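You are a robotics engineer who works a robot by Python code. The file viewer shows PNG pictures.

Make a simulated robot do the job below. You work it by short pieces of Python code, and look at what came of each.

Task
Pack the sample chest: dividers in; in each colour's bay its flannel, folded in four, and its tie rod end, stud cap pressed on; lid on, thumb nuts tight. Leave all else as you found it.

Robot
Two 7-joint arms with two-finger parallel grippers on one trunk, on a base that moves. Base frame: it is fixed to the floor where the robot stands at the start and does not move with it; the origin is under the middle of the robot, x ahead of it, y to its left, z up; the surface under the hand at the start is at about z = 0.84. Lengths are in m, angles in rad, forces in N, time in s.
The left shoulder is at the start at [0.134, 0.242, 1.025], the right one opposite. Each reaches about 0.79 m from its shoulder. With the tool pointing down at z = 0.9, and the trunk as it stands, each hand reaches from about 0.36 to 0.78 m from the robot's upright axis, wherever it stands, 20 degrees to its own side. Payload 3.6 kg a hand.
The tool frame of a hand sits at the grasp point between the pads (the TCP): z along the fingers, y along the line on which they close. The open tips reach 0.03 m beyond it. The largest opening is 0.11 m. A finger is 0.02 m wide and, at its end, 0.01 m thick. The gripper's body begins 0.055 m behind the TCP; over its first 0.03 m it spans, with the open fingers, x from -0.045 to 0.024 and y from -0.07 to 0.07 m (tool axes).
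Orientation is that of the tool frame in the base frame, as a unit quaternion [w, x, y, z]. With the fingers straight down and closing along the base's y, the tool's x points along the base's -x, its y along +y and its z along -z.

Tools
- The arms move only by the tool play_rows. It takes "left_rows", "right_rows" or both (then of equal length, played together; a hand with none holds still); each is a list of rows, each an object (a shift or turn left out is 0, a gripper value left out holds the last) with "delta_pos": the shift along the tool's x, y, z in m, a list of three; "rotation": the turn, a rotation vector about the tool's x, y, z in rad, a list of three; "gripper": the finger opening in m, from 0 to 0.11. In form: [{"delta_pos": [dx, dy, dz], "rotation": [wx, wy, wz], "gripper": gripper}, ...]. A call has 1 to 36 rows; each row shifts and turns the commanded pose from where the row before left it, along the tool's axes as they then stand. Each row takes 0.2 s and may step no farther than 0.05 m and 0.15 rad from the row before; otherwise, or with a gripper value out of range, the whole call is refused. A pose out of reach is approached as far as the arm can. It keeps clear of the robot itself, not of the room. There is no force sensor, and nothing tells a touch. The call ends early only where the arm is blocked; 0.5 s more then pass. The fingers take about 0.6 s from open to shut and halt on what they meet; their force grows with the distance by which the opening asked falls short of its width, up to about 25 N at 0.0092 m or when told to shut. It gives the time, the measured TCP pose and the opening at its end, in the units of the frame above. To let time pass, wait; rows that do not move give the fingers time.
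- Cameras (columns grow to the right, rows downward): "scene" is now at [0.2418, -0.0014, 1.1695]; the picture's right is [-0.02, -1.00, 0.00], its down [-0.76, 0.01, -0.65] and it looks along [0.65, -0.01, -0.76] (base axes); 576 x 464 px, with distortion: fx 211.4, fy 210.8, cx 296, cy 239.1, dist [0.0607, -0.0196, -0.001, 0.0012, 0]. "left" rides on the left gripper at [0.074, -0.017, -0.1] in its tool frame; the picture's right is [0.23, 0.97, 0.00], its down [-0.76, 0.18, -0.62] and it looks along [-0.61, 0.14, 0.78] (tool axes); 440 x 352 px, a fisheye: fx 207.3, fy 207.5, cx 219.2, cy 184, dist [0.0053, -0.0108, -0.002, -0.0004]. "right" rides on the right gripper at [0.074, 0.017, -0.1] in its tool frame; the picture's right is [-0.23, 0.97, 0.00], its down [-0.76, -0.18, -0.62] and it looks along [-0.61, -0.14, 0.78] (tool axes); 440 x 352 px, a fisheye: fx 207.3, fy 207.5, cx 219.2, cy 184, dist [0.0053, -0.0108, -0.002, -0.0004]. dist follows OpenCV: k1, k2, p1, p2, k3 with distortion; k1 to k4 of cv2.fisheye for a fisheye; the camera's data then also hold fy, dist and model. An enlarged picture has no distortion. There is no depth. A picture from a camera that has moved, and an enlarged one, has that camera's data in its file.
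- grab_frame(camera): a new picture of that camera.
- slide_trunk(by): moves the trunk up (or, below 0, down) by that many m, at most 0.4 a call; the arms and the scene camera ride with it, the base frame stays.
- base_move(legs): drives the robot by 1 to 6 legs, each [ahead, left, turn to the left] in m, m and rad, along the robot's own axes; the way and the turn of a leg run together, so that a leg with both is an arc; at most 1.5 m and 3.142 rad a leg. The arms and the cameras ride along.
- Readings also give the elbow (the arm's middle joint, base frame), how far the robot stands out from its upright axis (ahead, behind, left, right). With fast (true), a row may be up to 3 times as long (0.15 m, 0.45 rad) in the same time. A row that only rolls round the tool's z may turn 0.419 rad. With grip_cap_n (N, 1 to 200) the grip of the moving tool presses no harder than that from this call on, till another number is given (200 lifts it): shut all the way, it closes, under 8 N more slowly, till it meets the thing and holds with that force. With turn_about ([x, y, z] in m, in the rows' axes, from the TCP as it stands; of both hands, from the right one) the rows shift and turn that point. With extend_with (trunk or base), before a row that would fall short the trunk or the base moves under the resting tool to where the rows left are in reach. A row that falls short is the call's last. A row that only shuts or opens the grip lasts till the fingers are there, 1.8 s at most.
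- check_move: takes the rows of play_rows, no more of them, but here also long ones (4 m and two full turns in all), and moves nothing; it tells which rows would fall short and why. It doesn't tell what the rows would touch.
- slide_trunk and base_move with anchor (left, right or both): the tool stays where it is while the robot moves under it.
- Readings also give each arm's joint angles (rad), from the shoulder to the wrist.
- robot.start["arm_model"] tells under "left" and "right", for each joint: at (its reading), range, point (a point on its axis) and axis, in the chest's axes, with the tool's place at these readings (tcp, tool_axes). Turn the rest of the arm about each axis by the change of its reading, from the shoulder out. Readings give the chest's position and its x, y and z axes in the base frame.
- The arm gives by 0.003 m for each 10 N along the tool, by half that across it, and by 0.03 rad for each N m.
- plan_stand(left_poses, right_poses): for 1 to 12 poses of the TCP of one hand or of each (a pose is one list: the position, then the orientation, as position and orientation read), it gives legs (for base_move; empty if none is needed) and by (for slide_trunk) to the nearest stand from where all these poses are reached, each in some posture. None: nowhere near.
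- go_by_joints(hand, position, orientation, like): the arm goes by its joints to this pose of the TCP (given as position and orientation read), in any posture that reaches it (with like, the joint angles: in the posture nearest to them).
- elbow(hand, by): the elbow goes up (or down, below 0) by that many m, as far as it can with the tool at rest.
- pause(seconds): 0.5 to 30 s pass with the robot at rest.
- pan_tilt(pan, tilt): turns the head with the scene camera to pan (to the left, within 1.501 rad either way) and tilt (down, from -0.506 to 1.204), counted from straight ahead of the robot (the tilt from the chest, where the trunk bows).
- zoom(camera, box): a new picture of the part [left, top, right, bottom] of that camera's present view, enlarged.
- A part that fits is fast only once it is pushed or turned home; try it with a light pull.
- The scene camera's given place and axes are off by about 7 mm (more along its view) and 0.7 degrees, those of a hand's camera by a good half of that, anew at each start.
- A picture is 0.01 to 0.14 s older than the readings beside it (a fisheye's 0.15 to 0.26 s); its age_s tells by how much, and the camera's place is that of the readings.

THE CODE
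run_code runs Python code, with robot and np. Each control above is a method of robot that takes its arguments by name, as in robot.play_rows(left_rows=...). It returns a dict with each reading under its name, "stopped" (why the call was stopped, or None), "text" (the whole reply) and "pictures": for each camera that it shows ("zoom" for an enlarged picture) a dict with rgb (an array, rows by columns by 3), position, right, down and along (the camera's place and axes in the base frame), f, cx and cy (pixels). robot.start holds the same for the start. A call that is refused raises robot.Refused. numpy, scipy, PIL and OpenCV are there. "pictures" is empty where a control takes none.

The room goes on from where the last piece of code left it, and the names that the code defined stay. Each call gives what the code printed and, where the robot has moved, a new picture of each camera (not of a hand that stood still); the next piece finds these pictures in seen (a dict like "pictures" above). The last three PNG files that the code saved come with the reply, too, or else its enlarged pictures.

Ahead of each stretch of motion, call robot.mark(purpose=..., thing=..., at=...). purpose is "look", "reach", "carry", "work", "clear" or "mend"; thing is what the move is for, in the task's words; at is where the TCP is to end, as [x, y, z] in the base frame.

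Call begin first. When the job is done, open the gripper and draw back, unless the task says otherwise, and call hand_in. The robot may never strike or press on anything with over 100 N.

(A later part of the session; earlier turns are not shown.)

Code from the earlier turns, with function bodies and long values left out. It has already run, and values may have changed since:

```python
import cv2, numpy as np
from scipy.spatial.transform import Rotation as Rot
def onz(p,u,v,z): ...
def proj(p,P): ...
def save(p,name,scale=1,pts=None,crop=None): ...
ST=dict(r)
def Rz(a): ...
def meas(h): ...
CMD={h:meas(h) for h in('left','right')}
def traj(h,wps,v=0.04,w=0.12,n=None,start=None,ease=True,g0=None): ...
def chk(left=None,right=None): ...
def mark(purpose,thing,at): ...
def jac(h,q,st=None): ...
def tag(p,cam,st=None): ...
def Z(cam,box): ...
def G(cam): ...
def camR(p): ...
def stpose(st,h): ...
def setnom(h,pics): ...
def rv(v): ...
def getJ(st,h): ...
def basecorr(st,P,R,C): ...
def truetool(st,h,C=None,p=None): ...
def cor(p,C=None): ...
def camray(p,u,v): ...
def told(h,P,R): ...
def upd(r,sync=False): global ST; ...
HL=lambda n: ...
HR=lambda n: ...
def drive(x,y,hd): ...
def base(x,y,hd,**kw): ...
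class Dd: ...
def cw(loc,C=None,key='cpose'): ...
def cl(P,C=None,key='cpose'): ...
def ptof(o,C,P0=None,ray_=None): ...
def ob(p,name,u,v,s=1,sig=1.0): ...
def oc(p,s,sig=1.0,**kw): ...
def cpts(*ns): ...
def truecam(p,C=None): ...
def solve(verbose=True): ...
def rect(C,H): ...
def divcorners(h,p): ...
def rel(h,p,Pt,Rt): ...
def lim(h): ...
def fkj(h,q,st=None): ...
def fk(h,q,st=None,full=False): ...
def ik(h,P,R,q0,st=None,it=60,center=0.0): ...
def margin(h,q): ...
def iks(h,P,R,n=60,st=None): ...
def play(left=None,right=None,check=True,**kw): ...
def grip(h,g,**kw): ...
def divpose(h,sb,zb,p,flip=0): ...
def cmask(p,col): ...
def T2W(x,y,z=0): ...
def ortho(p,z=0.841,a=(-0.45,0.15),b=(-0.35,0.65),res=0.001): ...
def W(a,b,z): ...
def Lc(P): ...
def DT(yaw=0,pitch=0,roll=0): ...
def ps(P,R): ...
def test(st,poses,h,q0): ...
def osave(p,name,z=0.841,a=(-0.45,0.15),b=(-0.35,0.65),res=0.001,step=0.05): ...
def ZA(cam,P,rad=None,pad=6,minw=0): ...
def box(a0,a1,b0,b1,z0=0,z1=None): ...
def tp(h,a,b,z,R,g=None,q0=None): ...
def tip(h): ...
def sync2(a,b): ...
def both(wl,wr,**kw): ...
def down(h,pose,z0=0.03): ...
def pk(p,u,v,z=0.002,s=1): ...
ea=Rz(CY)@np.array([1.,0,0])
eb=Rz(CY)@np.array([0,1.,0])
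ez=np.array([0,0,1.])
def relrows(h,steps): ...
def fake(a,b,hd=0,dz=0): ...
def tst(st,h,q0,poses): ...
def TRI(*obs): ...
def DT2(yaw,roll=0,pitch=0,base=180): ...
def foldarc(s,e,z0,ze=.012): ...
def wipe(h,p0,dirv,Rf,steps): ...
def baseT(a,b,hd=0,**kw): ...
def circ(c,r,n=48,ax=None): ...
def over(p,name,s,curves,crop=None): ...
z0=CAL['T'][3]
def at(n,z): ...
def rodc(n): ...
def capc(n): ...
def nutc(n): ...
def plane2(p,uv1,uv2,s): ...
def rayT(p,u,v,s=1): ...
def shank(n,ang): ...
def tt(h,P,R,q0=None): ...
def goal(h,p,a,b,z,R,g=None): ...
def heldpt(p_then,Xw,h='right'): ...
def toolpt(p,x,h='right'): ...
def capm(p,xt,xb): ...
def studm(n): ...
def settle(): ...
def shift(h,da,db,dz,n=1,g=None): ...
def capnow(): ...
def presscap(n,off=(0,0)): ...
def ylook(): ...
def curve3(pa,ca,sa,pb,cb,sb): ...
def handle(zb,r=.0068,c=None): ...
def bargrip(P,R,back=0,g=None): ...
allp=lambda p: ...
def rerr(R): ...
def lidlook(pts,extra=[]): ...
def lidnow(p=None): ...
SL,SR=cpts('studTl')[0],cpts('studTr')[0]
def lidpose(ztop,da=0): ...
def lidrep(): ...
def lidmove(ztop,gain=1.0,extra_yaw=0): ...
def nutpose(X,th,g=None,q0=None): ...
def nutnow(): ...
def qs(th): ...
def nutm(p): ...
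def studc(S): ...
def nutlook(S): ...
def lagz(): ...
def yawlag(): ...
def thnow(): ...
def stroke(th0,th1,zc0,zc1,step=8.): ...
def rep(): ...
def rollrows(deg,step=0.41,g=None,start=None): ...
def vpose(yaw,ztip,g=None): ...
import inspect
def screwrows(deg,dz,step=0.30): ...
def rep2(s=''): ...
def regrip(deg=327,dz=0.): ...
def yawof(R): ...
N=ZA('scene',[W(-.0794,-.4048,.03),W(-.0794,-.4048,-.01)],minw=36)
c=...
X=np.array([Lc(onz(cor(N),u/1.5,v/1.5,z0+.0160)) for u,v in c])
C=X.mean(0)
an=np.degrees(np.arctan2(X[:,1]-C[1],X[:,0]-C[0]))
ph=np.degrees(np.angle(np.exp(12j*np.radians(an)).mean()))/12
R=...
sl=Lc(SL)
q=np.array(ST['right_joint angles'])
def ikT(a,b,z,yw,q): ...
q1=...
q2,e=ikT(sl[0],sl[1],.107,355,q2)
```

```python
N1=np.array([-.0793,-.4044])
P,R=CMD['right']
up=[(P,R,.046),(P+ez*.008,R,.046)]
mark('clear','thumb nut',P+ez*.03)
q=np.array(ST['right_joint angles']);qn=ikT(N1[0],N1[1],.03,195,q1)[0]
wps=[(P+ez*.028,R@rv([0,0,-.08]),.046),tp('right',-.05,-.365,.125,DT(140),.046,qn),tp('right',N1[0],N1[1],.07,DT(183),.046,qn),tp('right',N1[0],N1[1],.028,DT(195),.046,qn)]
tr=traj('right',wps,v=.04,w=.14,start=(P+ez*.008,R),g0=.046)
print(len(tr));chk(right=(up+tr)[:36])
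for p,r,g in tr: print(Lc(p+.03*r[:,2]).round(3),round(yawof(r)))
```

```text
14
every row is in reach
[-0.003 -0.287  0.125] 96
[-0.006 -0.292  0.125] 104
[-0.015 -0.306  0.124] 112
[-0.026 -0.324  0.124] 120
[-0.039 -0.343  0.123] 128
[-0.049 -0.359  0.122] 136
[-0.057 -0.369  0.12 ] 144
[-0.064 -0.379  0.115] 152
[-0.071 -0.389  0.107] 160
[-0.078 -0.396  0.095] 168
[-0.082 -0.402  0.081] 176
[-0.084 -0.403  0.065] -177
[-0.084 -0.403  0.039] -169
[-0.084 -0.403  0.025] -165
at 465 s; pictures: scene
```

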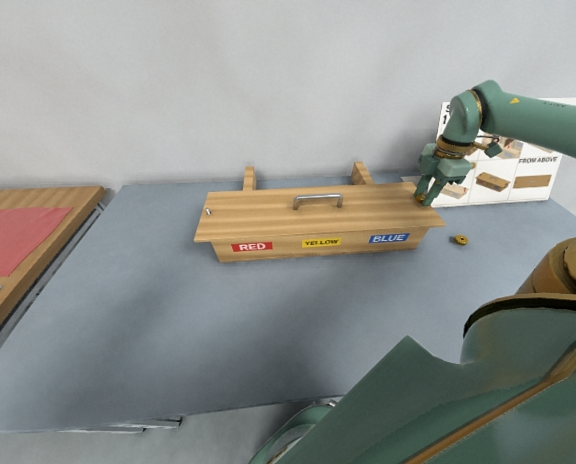

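```python
mark('clear','thumb nut',tr[0][0])
play(right=up+[(P+ez*.02,R,.046),tr[0]],check=False)
mark('reach','thumb nut',tr[-1][0]-ez*.0225)
play(right=tr[1:],check=False);settle();rep2()
N4=Z('right',[165,60,285,200]);over(N4,'a.png',1.6,[circ(W(N1[0],N1[1],.016),.016),circ(W(N1[0],N1[1],.016),.0044,20)])
print(ST['right_joint angles'])
```

```text
tip [-0.0811 -0.4065  0.0282] lagz -0.0003 yawlag -0.19 open 0.0462 range [4.014, -2.443] t 470.3
[1.435, 1.967, -1.719, 1.614, -1.854, 1.374, -0.515]
at 470 s; pictures: scene, right, a.png
```

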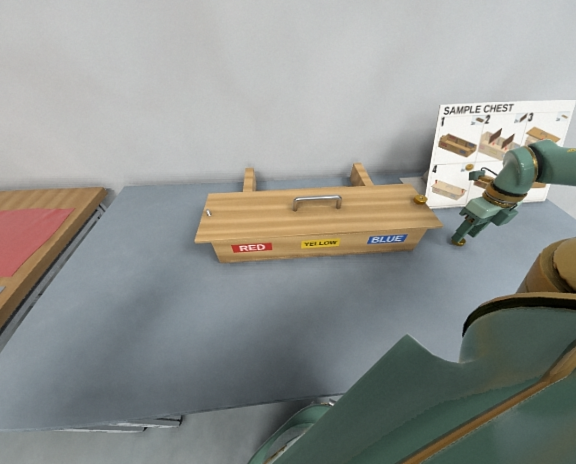

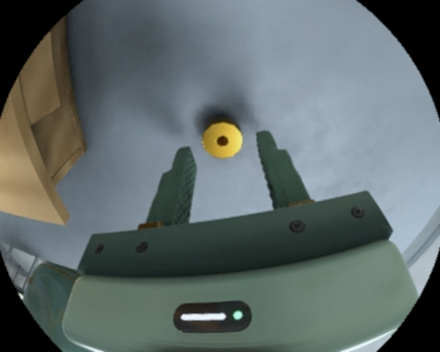

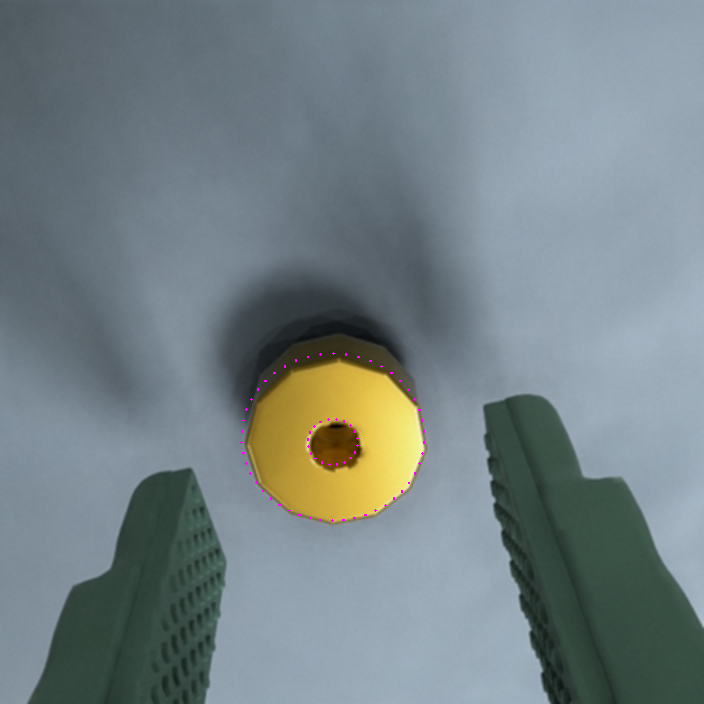

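```python
Xh=Lc(onz(cor(N4),336/1.6,445.5/1.6,z0+.0163));print(Xh.round(4))
g=goal('right',N4,Xh[0],Xh[1],.0055,DT(195),.046)
mark('reach','thumb nut',g[0])
play(right=[(g[0]+ez*.012,g[1],.046),(g[0]+ez*.003,g[1],.046),(g[0],g[1],.046)],check=False);rep2('down')
d=np.array([Xh[0],Xh[1],.0055])-tip('right');print(d.round(4))
```

```text
[-0.0798 -0.405   0.0163]
down tip [-0.0789 -0.4046  0.0049] lagz 0.0002 yawlag -0.28 open 0.0462 range [3.491, -2.443] t 471.2
[-0.0009 -0.0004  0.0006]
at 471 s; pictures: scene, right
```

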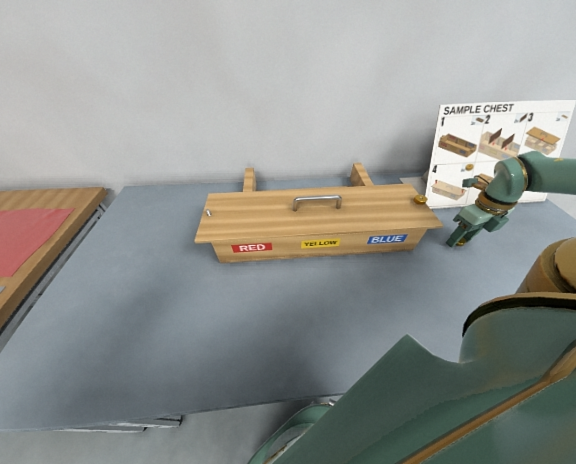

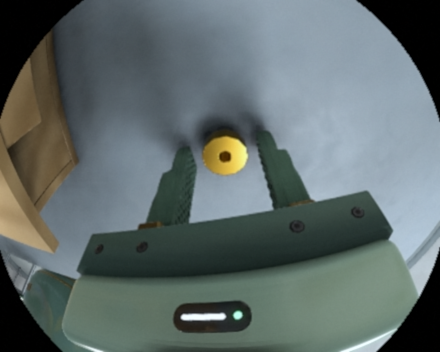

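```python
P,R=CMD['right'];P=P-ea*.0005
play(right=[(P,R,.036),(P,R,.028),(P,R,0.),(P,R,0.)],check=False);settle();rep2('shut')
N5=Z('right',[175,100,275,200]);save(N5,'a.png')
from PIL import Image
Image.fromarray(N5['rgb']).resize((880,880),Image.LANCZOS).save('a.png');print(N5['rgb'].shape)
```

```text
shut tip [-0.0799 -0.4042  0.0054] lagz -0.0003 yawlag -0.28 open 0.0304 range [3.491, -2.443] t 473.3
(440, 440, 3)
at 473 s; pictures: scene, right, a.png
```

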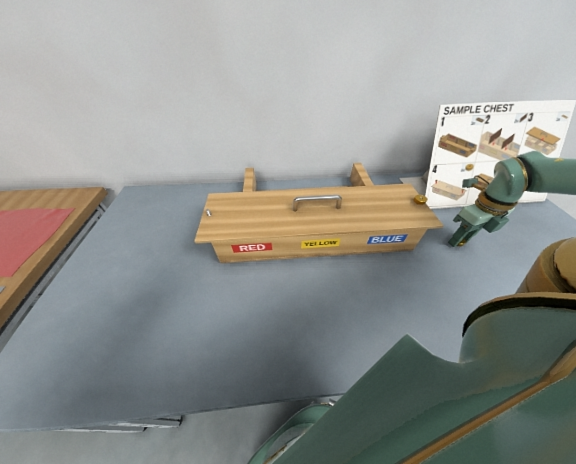

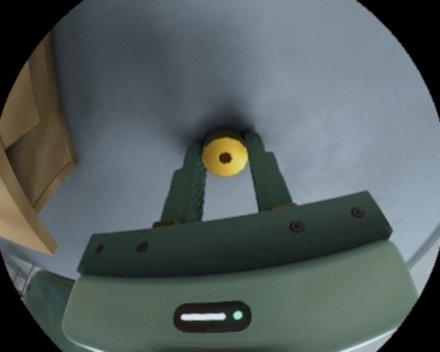

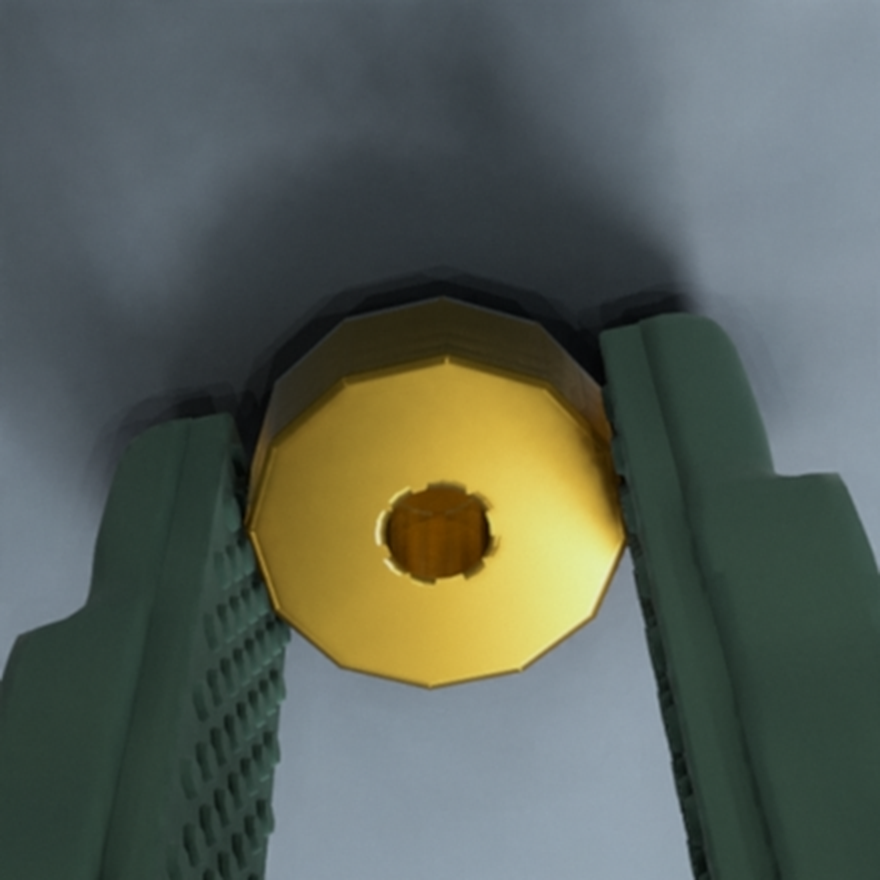

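```python
Xn=onz(cor(N5),437/2,531/2,z0+.0163);Pn,Rn0=truetool(N5['st'],'right',p=N5);nt=Rn0.T@(Xn-Pn);nb=Rn0.T@(Xn-ez*.0158-Pn);print(nt.round(4),nb.round(4),yawof(Rn0))
P,R=CMD['right']
qL=q2.copy()
THL=160
end=nutpose(W(sl[0],sl[1],.1117+.008),THL,None,qL)
def mid(a,b,z,th): return (W(a,b,z)+ez*.03,Rz(th)@R,None)
wps=[(P+ez*.04,Rz(4)@R,None),mid(-.085,-.385,.125,22),mid(-.075,-.27,.158,45),mid(-.06,0,.17,95),mid(-.02,.22,.155,140),(end[0]+ez*.017-eb*.006,Rz(-8)@end[1],None),end]
tr=traj('right',wps,v=.045,w=.14);print(len(tr));chk(right=tr)
for p,r,g in tr: print(Lc(p+.03*r[:,2]).round(3),round(yawof(r)))
```

```text
[0.0003 0.0001 0.0194] [0.0002 0.0001 0.0352] -164.9585067061424
22
every row is in reach
[-0.083 -0.402  0.027] -163
[-0.083 -0.4    0.068] -156
[-0.085 -0.393  0.107] -148
[-0.085 -0.38   0.13 ] -141
[-0.082 -0.345  0.145] -133
[-0.078 -0.299  0.155] -125
[-0.074 -0.256  0.159] -117
[-0.071 -0.214  0.162] -110
[-0.069 -0.172  0.165] -102
[-0.068 -0.129  0.167] -94
[-0.066 -0.086  0.169] -86
[-0.063 -0.044  0.17 ] -78
[-0.06  -0.003  0.17 ] -71
[-0.056  0.037  0.17 ] -63
[-0.05   0.075  0.168] -55
[-0.043  0.112  0.166] -47
[-0.036  0.15   0.163] -40
[-0.027  0.187  0.159] -32
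[-0.018  0.226  0.154] -24
[-0.003  0.271  0.145] -16
[0.001 0.285 0.132] -8
[0.    0.287 0.123] -5
at 473 s; pictures: scene
```

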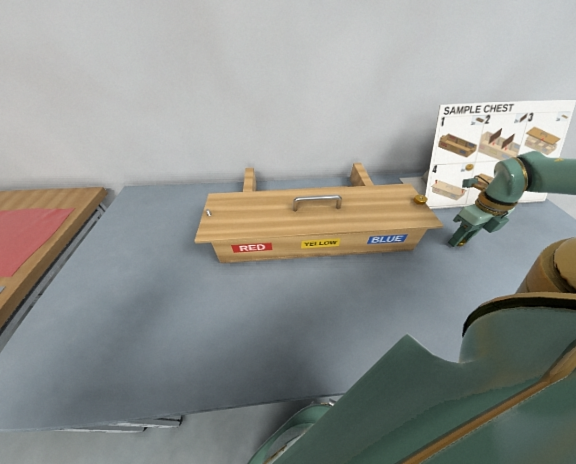

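```python
mark('carry','thumb nut',end[0]-ez*.018)
play(right=tr,check=False);settle()
x,tl=nutnow();print(x.round(4),tl,ST['right_joint angles']);rep2()
A,B=nutlook(SL)
```

```text
[-0.0077  0.2867  0.1227] 0.06385641519120178 [1.707, 0.155, -1.48, 0.838, -2.307, 1.995, -2.52]
 tip [-0.0075  0.2866  0.128 ] lagz -0.0029 yawlag -0.5 open 0.0304 range [5.585, -0.524] t 479.2
at 479 s; pictures: scene, right, a.png, b.png
```

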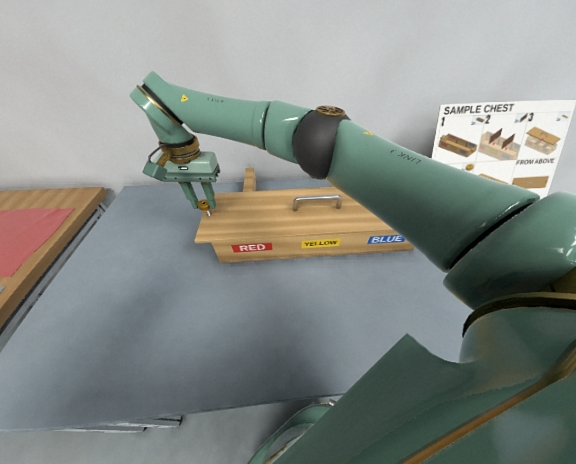

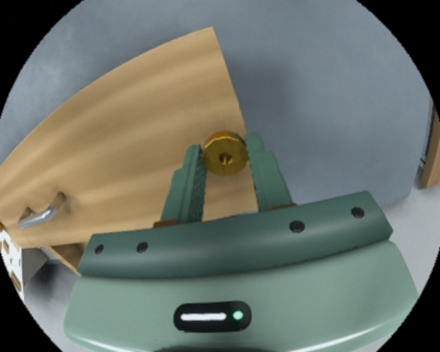

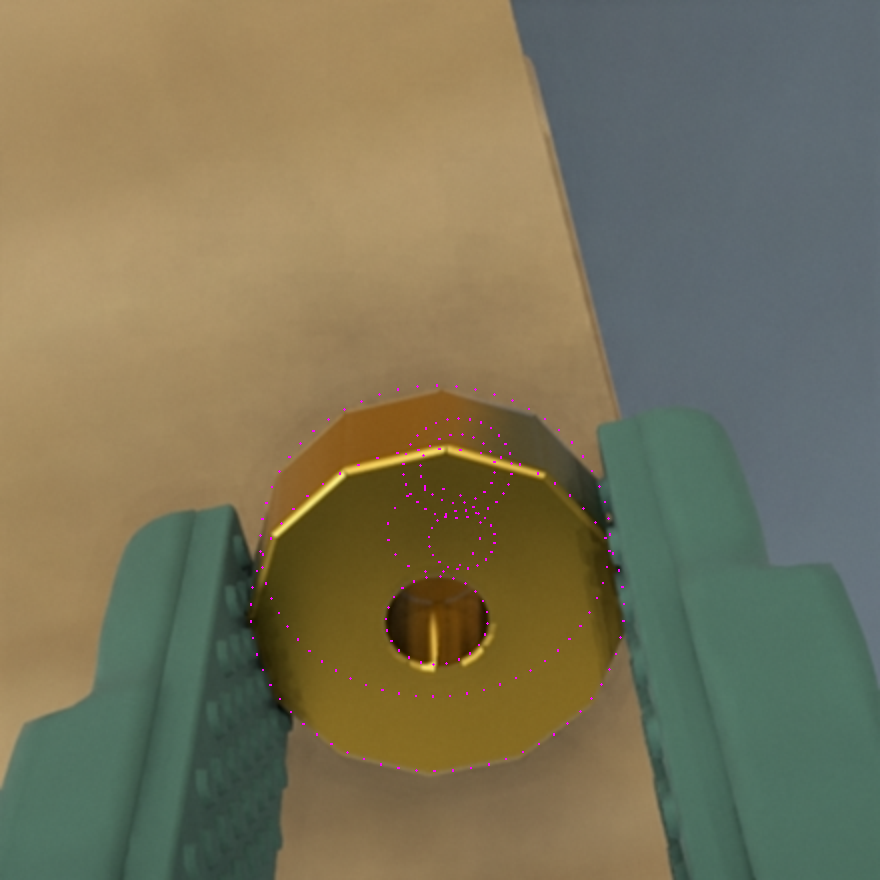

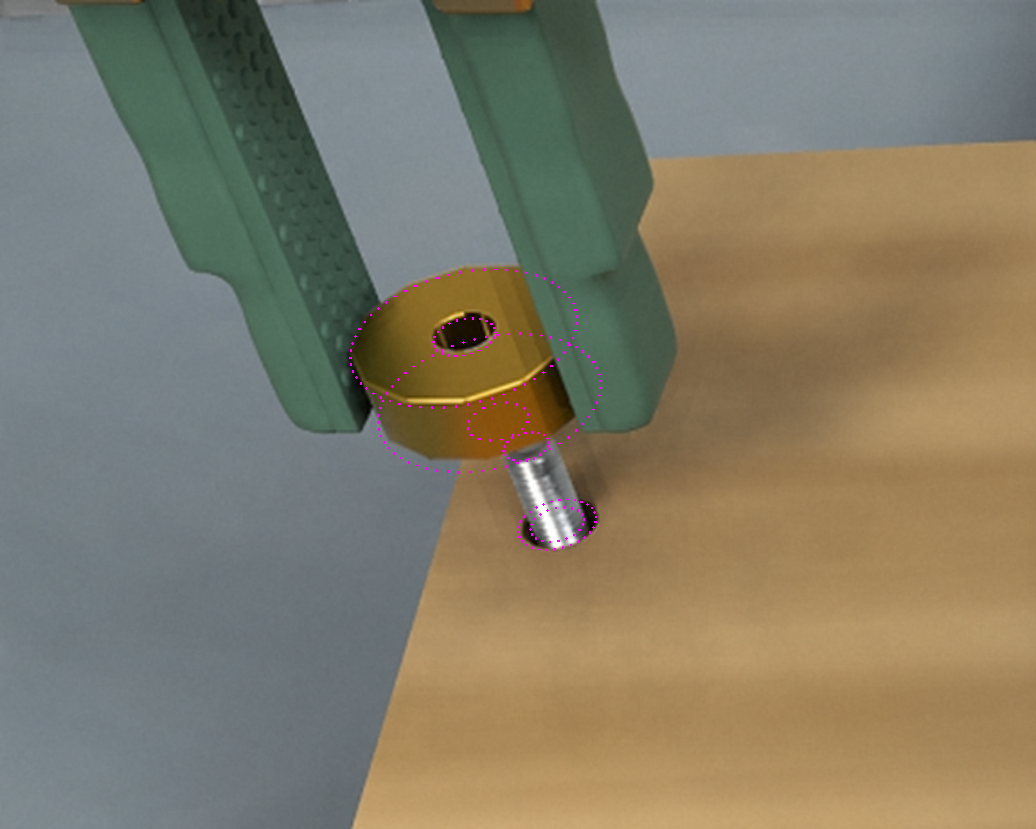

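```python
d=CMD['right'][0]-meas('right')[0];print('cmd-meas',(d@ea).round(4),(d@eb).round(4),d[2].round(4))
P,R=truetool(ST,'right');d=P-meas('right')[0];print('true-meas',(d@ea).round(4),(d@eb).round(4),d[2].round(4))
print(ST['text'] if 'text' in ST else '')
print({k:v for k,v in ST.items() if k not in ('pictures','text','arm_model','Jright','Jleft')})
```

```text
cmd-meas 0.0074 0.0006 -0.0029
true-meas -0.0002 0.0002 0.0018
t: 479.2
left_position: [0.1455, 1.0432, 1.0403]
left_orientation: [0.001, 0.459, 0.889, 0.002]
left_opening: 0.0298
left_joint angles: [1.918, 1.154, -1.595, 2.225, 2.389, -2.011, 0.173]
left_elbow: [-0.1262, 1.1428, 1.2049]
right_position: [0.5625, 0.8723, 0.9959]
right_orientation: [0.001, -0.008, 1.0, -0.004]
right_opening: 0.0304
right_joint angles: [1.707, 0.155, -1.48, 0.838, -2.307, 1.995, -2.52]
right_elbow: [0.456, 0.6041, 1.173]
trunk travel left (down, up): [-0.294, 0.47]
robot x, y, heading: [-0.0101, 0.592, 0.616]
stands out: [0.68, 0.3, 0.58, 0.33]
chest position: [0.0339, 0.6254, 1.1794]
chest axes: [[0.8058, 0.5717, -0.1546], [-0.5786, 0.8156, -0.0001], [0.126, 0.0895, 0.988]]
head pan, tilt: [-0.618, 0.85]
{'stopped': None, 't': 479.2, 'left_position': [0.1455, 1.0432, 1.0403], 'left_orientation': [0.001, 0.459, 0.889, 0.002], 'left_opening': 0.0298, 'left_joint angles': [1.918, 1.154, -1.595, 2.225, 2.389, -2.011, 0.173], 'left_elbow': [-0.1262, 1.1428, 1.2049], 'right_position': [0.5625, 0.8723, 0.9959], 'right_orientation': [0.001, -0.008, 1.0, -0.004], 'right_opening': 0.0304, 'right_joint angles': [1.707, 0.155, -1.48, 0.838, -2.307, 1.995, -2.52], 'right_elbow': [0.456, 0.6041, 1.173], 'trunk travel left (down, up)': [-0.294, 0.47], 'robot x, y, heading': [-0.0101, 0.592, 0.616], 'stands out': [0.68, 0.3, 0.58, 0.33], 'chest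 position': [0.0339, 0.6254, 1.1794], 'chest axes': [[0.8058, 0.5717, -0.1546], [-0.5786, 0.8156, -0.0001], [0.126, 0.0895, 0.988]], 'head pan, tilt': [-0.618, 0.85], "right joints allow a turn about the tool's z of": [5.585, -0.524], "left joints allow a turn about the tool's z of": [3.84, -3.142], 'bid': 5, 'right hand out of reach, approached as far as the arm can': 'row 8 (row 8: joint 7 at its end (1 is at the shoulder); short by 0.027 m and 0.017 rad)', 'the right hand was carried 0.016 m aside': ''}
at 479 s; pictures: none, as the robot has not moved
```

```python
CMD['right']=meas('right')
def nutgoal(a,b,z,th):
    """command that takes the nut's bottom centre to (a,b,z), from the true pose now"""
    Pt,Rt=truetool(ST,'right');R=Rz(th)@Rn0;P=W(a,b,z)-R@nb;pc,Rc=CMD['right']
    return (pc+(P-Pt),R@Rt.T@Rc,None)
print(thnow())
g=nutgoal(sl[0],sl[1],.1117+.0025,180)
mark('carry','thumb nut',g[0]-ez*.012)
tr=traj('right',[g],v=.005,w=.12);print(len(tr))
play(right=tr);settle()
x,tl=nutnow();print(x.round(4),tl,ST['right_joint angles']);rep2()
A,B=nutlook(SL)
```

```text
160.50478016583654
4
[0.     0.288  0.1134] 0.33355726447432604 [1.689, 0.131, -1.482, 0.773, -2.307, 1.965, -2.887]
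 tip [0.0003 0.288  0.1186] lagz 0.0007 yawlag 0.02 open 0.0304 range [5.934, -0.175] t 481.0
at 481 s; pictures: scene, right, a.png, b.png
```

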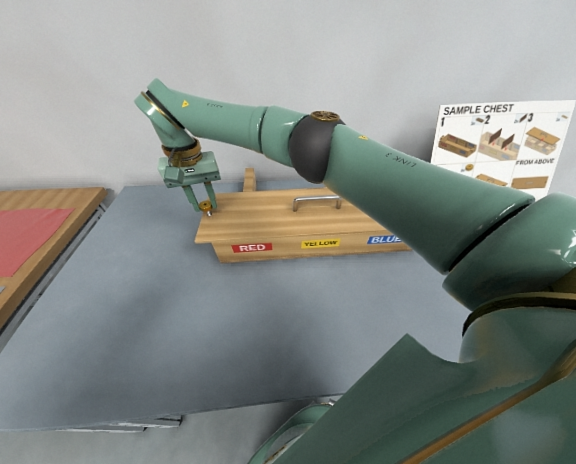

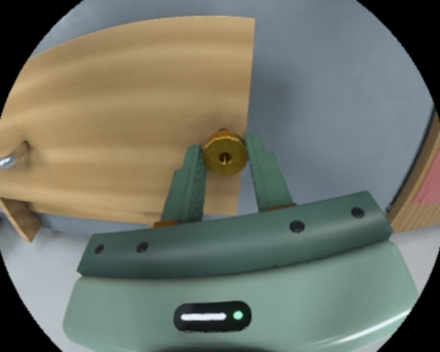

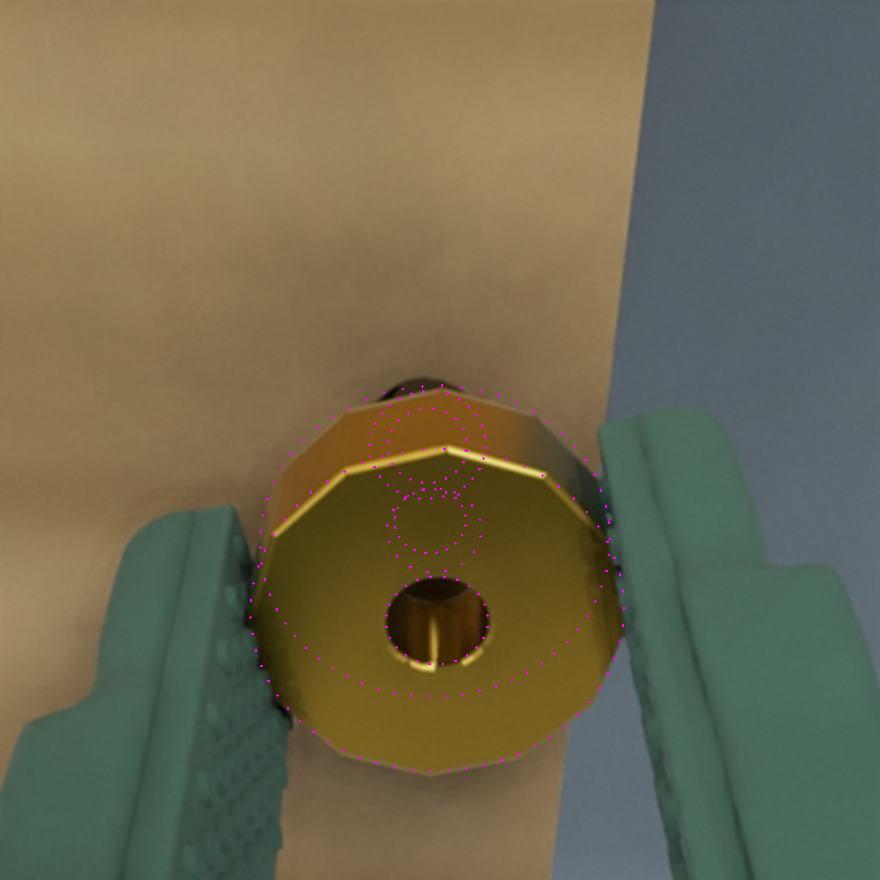

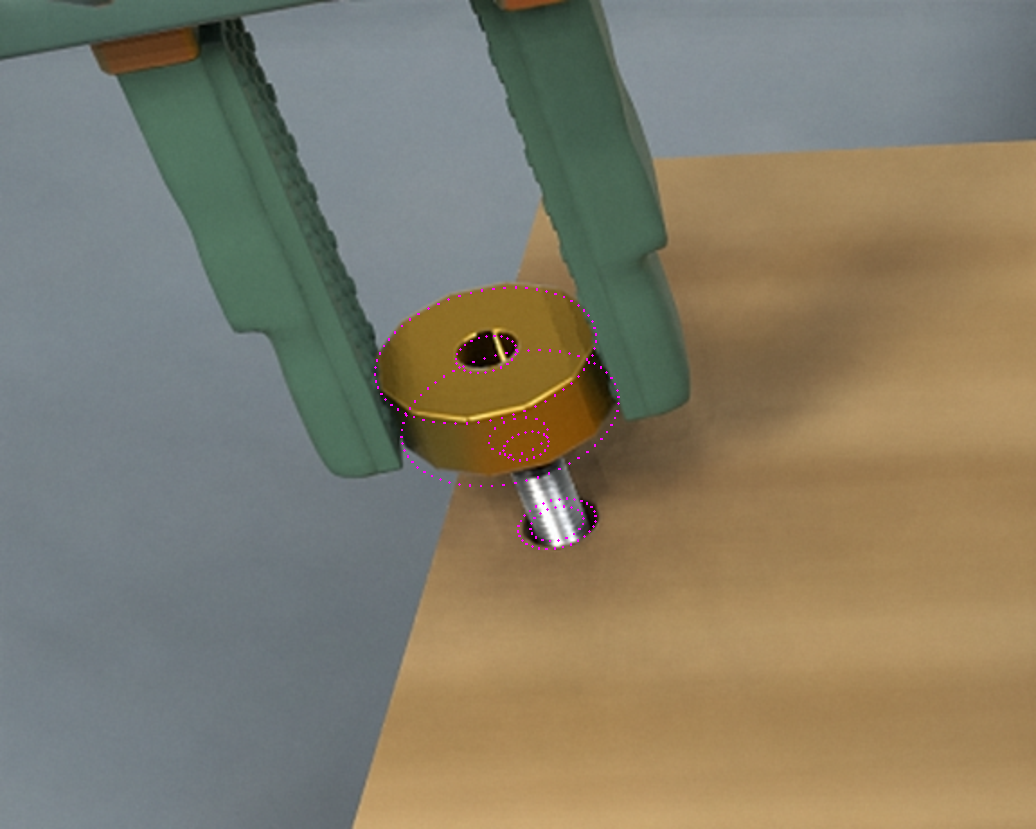

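```python
Hh=Z('right',[205,118,245,146]);over(Hh,'a.png',2,nutm(Hh)+studc(SL))
Sc=ZA('scene',[SL+ez*.022,SL-ez*.018],minw=30);over(Sc,'b.png',2,nutm(Sc)+studc(SL))
print(Hh['rgb'].shape,Sc['rgb'].shape)
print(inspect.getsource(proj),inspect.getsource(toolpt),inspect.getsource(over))
```

```text
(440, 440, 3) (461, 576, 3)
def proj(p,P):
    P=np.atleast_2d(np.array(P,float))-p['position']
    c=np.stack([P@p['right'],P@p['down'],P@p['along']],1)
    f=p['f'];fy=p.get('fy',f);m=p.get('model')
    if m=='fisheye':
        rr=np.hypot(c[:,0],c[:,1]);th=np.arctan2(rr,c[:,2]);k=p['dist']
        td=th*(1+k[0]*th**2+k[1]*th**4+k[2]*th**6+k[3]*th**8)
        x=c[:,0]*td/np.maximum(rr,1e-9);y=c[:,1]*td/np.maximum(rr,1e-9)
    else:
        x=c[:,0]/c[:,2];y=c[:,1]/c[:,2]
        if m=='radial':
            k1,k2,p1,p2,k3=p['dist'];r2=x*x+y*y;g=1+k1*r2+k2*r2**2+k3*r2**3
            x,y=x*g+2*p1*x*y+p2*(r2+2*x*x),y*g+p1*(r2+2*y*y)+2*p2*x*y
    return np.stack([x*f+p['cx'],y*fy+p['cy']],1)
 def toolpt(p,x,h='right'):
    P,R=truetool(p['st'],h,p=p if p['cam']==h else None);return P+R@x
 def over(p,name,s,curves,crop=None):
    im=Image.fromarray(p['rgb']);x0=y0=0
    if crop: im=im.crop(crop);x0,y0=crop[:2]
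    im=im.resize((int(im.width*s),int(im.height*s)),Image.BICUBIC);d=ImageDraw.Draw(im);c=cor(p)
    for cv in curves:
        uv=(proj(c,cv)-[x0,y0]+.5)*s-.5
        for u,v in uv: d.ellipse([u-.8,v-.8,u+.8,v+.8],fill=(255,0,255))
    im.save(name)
at 481 s; pictures: a.png, b.png
```

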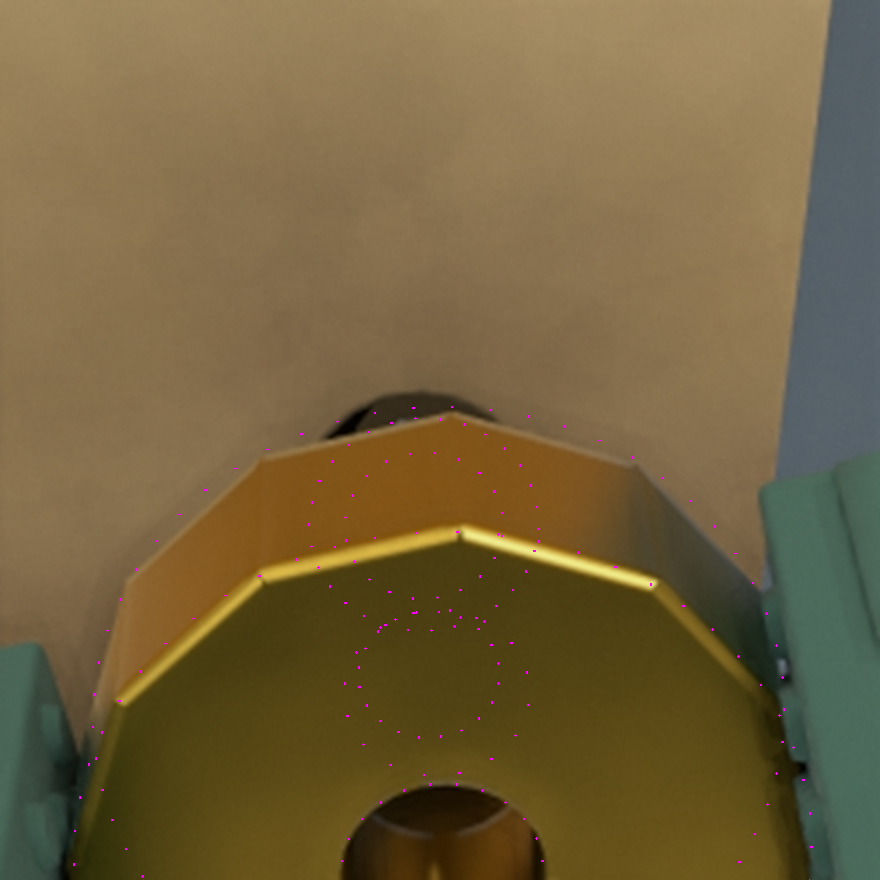

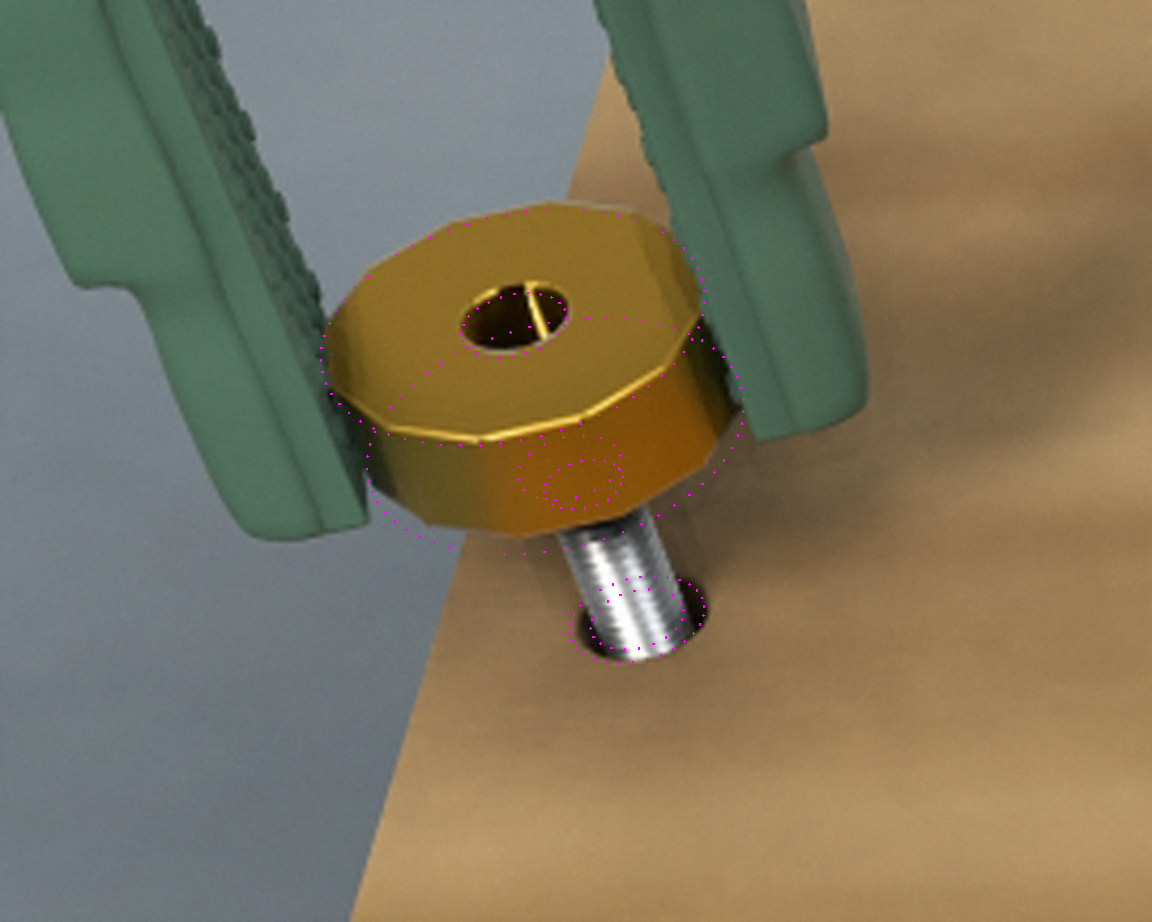

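```python
from scipy.optimize import least_squares
arc=np.array([(325,437),(345,417),(372,402),(420,392),(470,403),(498,420)])/2
Hc=SL-ez*.0157
def res(x):
    d=x[0]*ea+x[1]*eb+x[2]*ez   # true hand minus model
    r=list((proj(cor(Sc),toolpt(Sc,nt)+d)[0]-proj(cor(Sc),toolpt(Sc,nt))[0])-np.array([-1.5,-4])/2)
    r=[v/6 for v in r]
    for u,v in arc:
        X=onz(cor(Hh),u,v,Hc[2]-d[2])+d;r.append((np.linalg.norm((X-Hc)[:2])-x[3])*1000*.7)
    r.append((x[3]-.0059)*1000*3)
    return r
s=least_squares(res,[0,0,0,.0059],x_scale=.001);print(s.x.round(5),np.round(s.fun,2))
x,tl=nutnow();print('true nut',(x+s.x[:3]).round(4),'stud',sl.round(4))
```

```text
[ 0.0014  0.0004 -0.0006  0.0059] [ 0.11 -0.08 -0.07 -0.03 -0.01  0.05  0.06  0.09  0.02]
true nut [0.0014 0.2885 0.1128] stud [-0.0003  0.2873  0.1117]
at 481 s; pictures: none, as the robot has not moved
```

```python
DL=s.x[:3].copy()
play(right=shift('right',-.0016,-.0011,.0003,1),check=False);settle()
x,tl=nutnow();print('true nut',(x+DL).round(4),'stud',sl.round(4),tl);rep2()
Hh=Z('right',[205,118,245,146]);over(Hh,'a.png',2,nutm(Hh)+studc(SL-(DL[0]*ea+DL[1]*eb+DL[2]*ez)))
Sc=ZA('scene',[SL+ez*.022,SL-ez*.018],minw=30);over(Sc,'b.png',2,nutm(Sc)+studc(SL))
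```

```text
true nut [-0.0004  0.287   0.1139] stud [-0.0003  0.2873  0.1117] 0.33745605416944136
 tip [-0.0016  0.2866  0.1197] lagz -0.0 yawlag 0.02 open 0.0304 range [5.934, -0.175] t 481.9
at 482 s; pictures: scene, a.png, b.png
```

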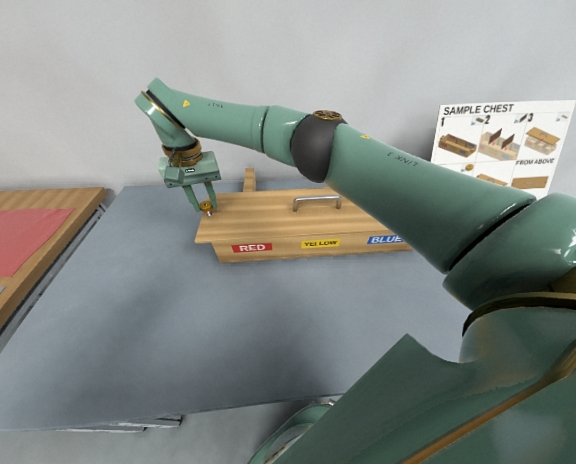

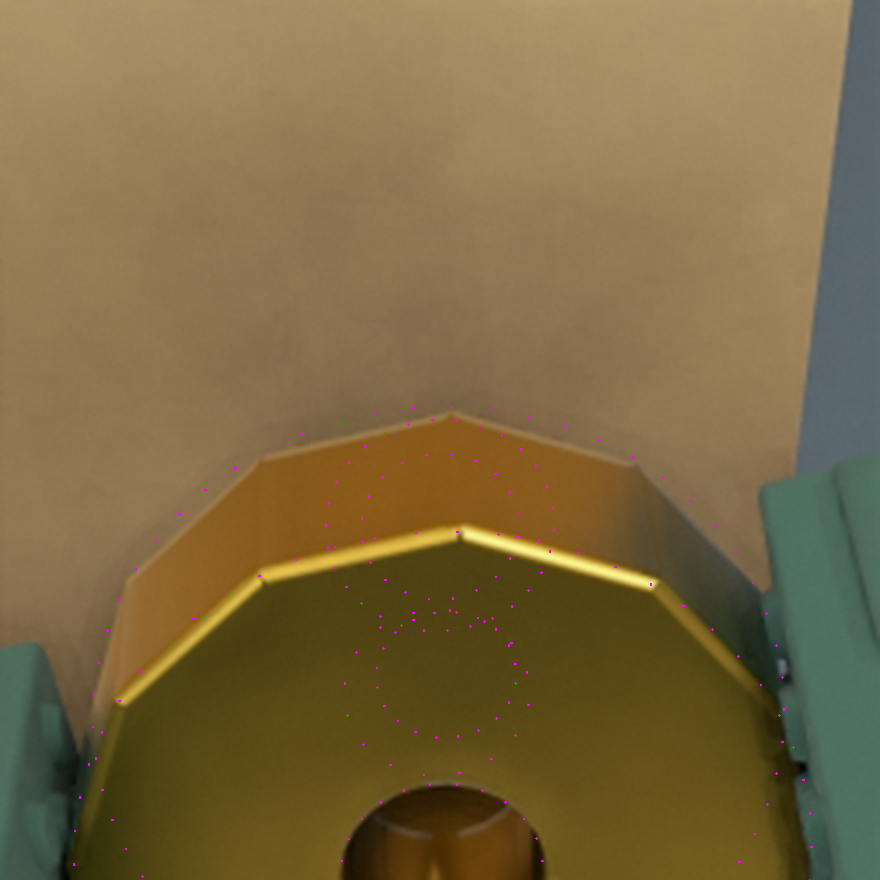

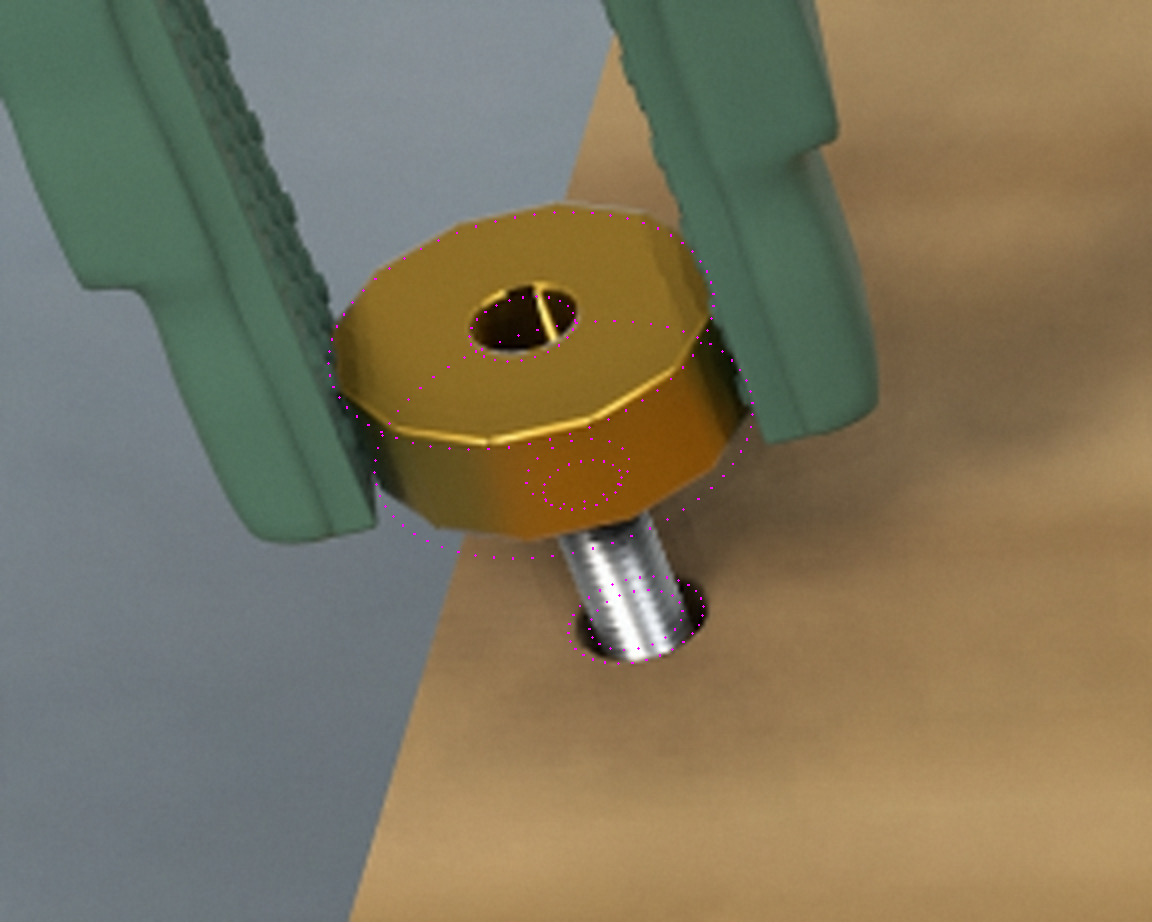

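```python
mark('carry','thumb nut',CMD['right'][0]-ez*.0135)
play(right=shift('right',0,0,-.007,3),check=False)
x,tl=nutnow();print('true nut',(x+DL).round(4),tl);rep2()
if lagz()>-.002:
    play(right=shift('right',0,0,-.0068,3),check=False)
    x,tl=nutnow();print('true nut',(x+DL).round(4),tl);rep2()
Sc=ZA('scene',[SL+ez*.022,SL-ez*.018],minw=30);over(Sc,'b.png',2,nutm(Sc)+studc(SL))
```

```text
true nut [-0.0002  0.2874  0.1113] 0.5782257814091614
 tip [-0.0014  0.2869  0.1171] lagz -0.0044 yawlag -0.1 open 0.0304 range [5.934, -0.175] t 482.7
at 483 s; pictures: scene, b.png
```

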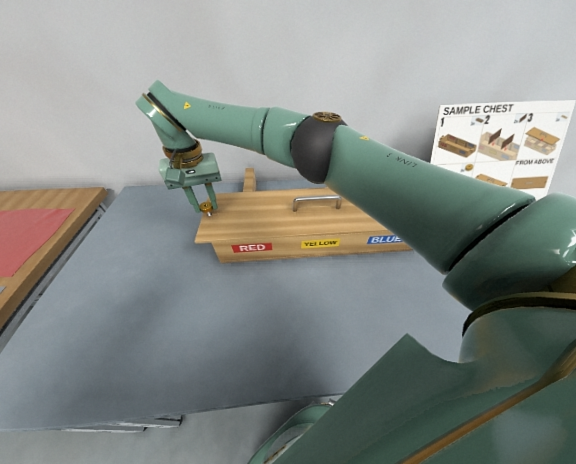

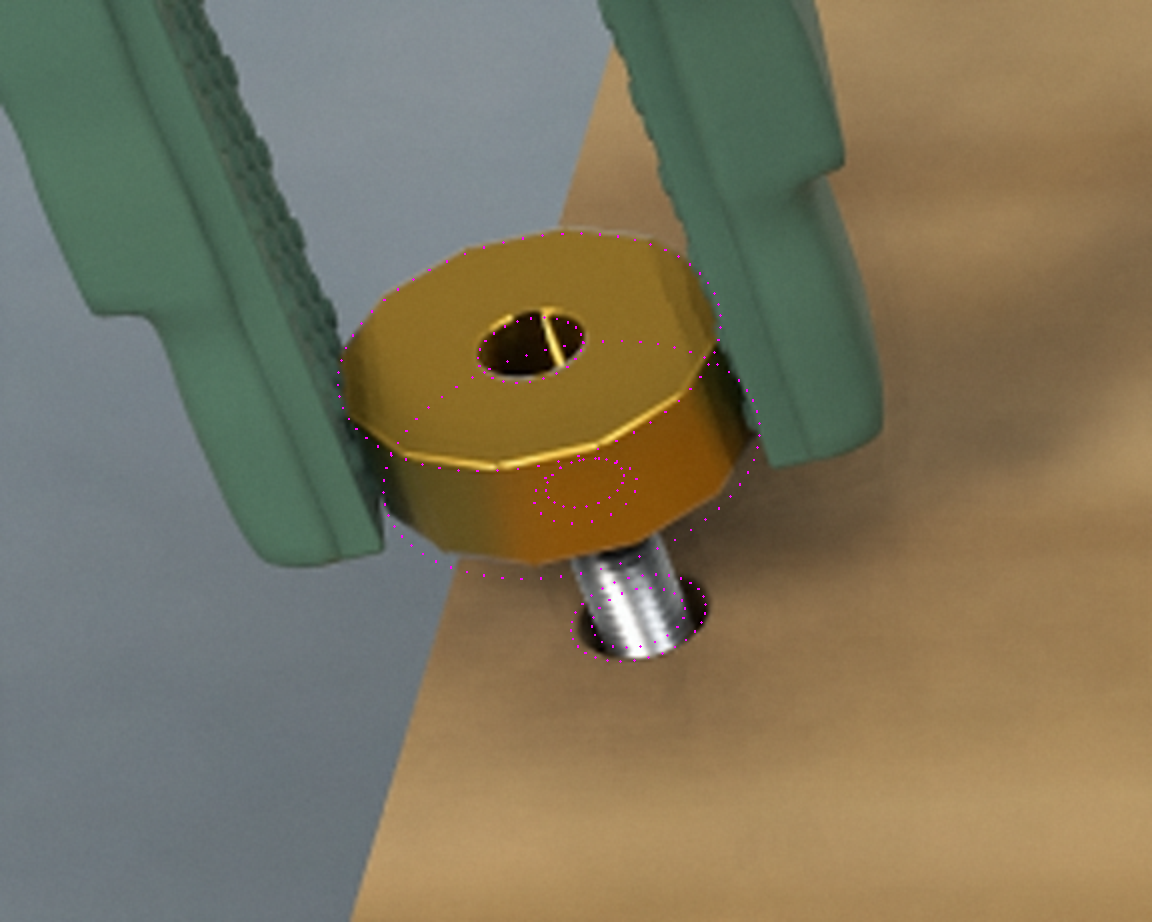

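```python
S2=ZA('scene',[SL+ez*.004,SL-ez*.018],minw=14);over(S2,'a.png',2,studc(SL))
Image.fromarray(Sc['rgb']).resize((1152,922),Image.BICUBIC).save('b.png')
H2=G('right');Hz=Z('right',[175,90,275,190]);over(Hz,'c.png',2,nutm(Hz))
print(Lc(cor(Sc)['position']).round(3),S2['f'],Sc['f'])
```

```text
[-0.446  0.098  0.478] 3181.4 3181.4
at 483 s; pictures: a.png, b.png, c.png
```

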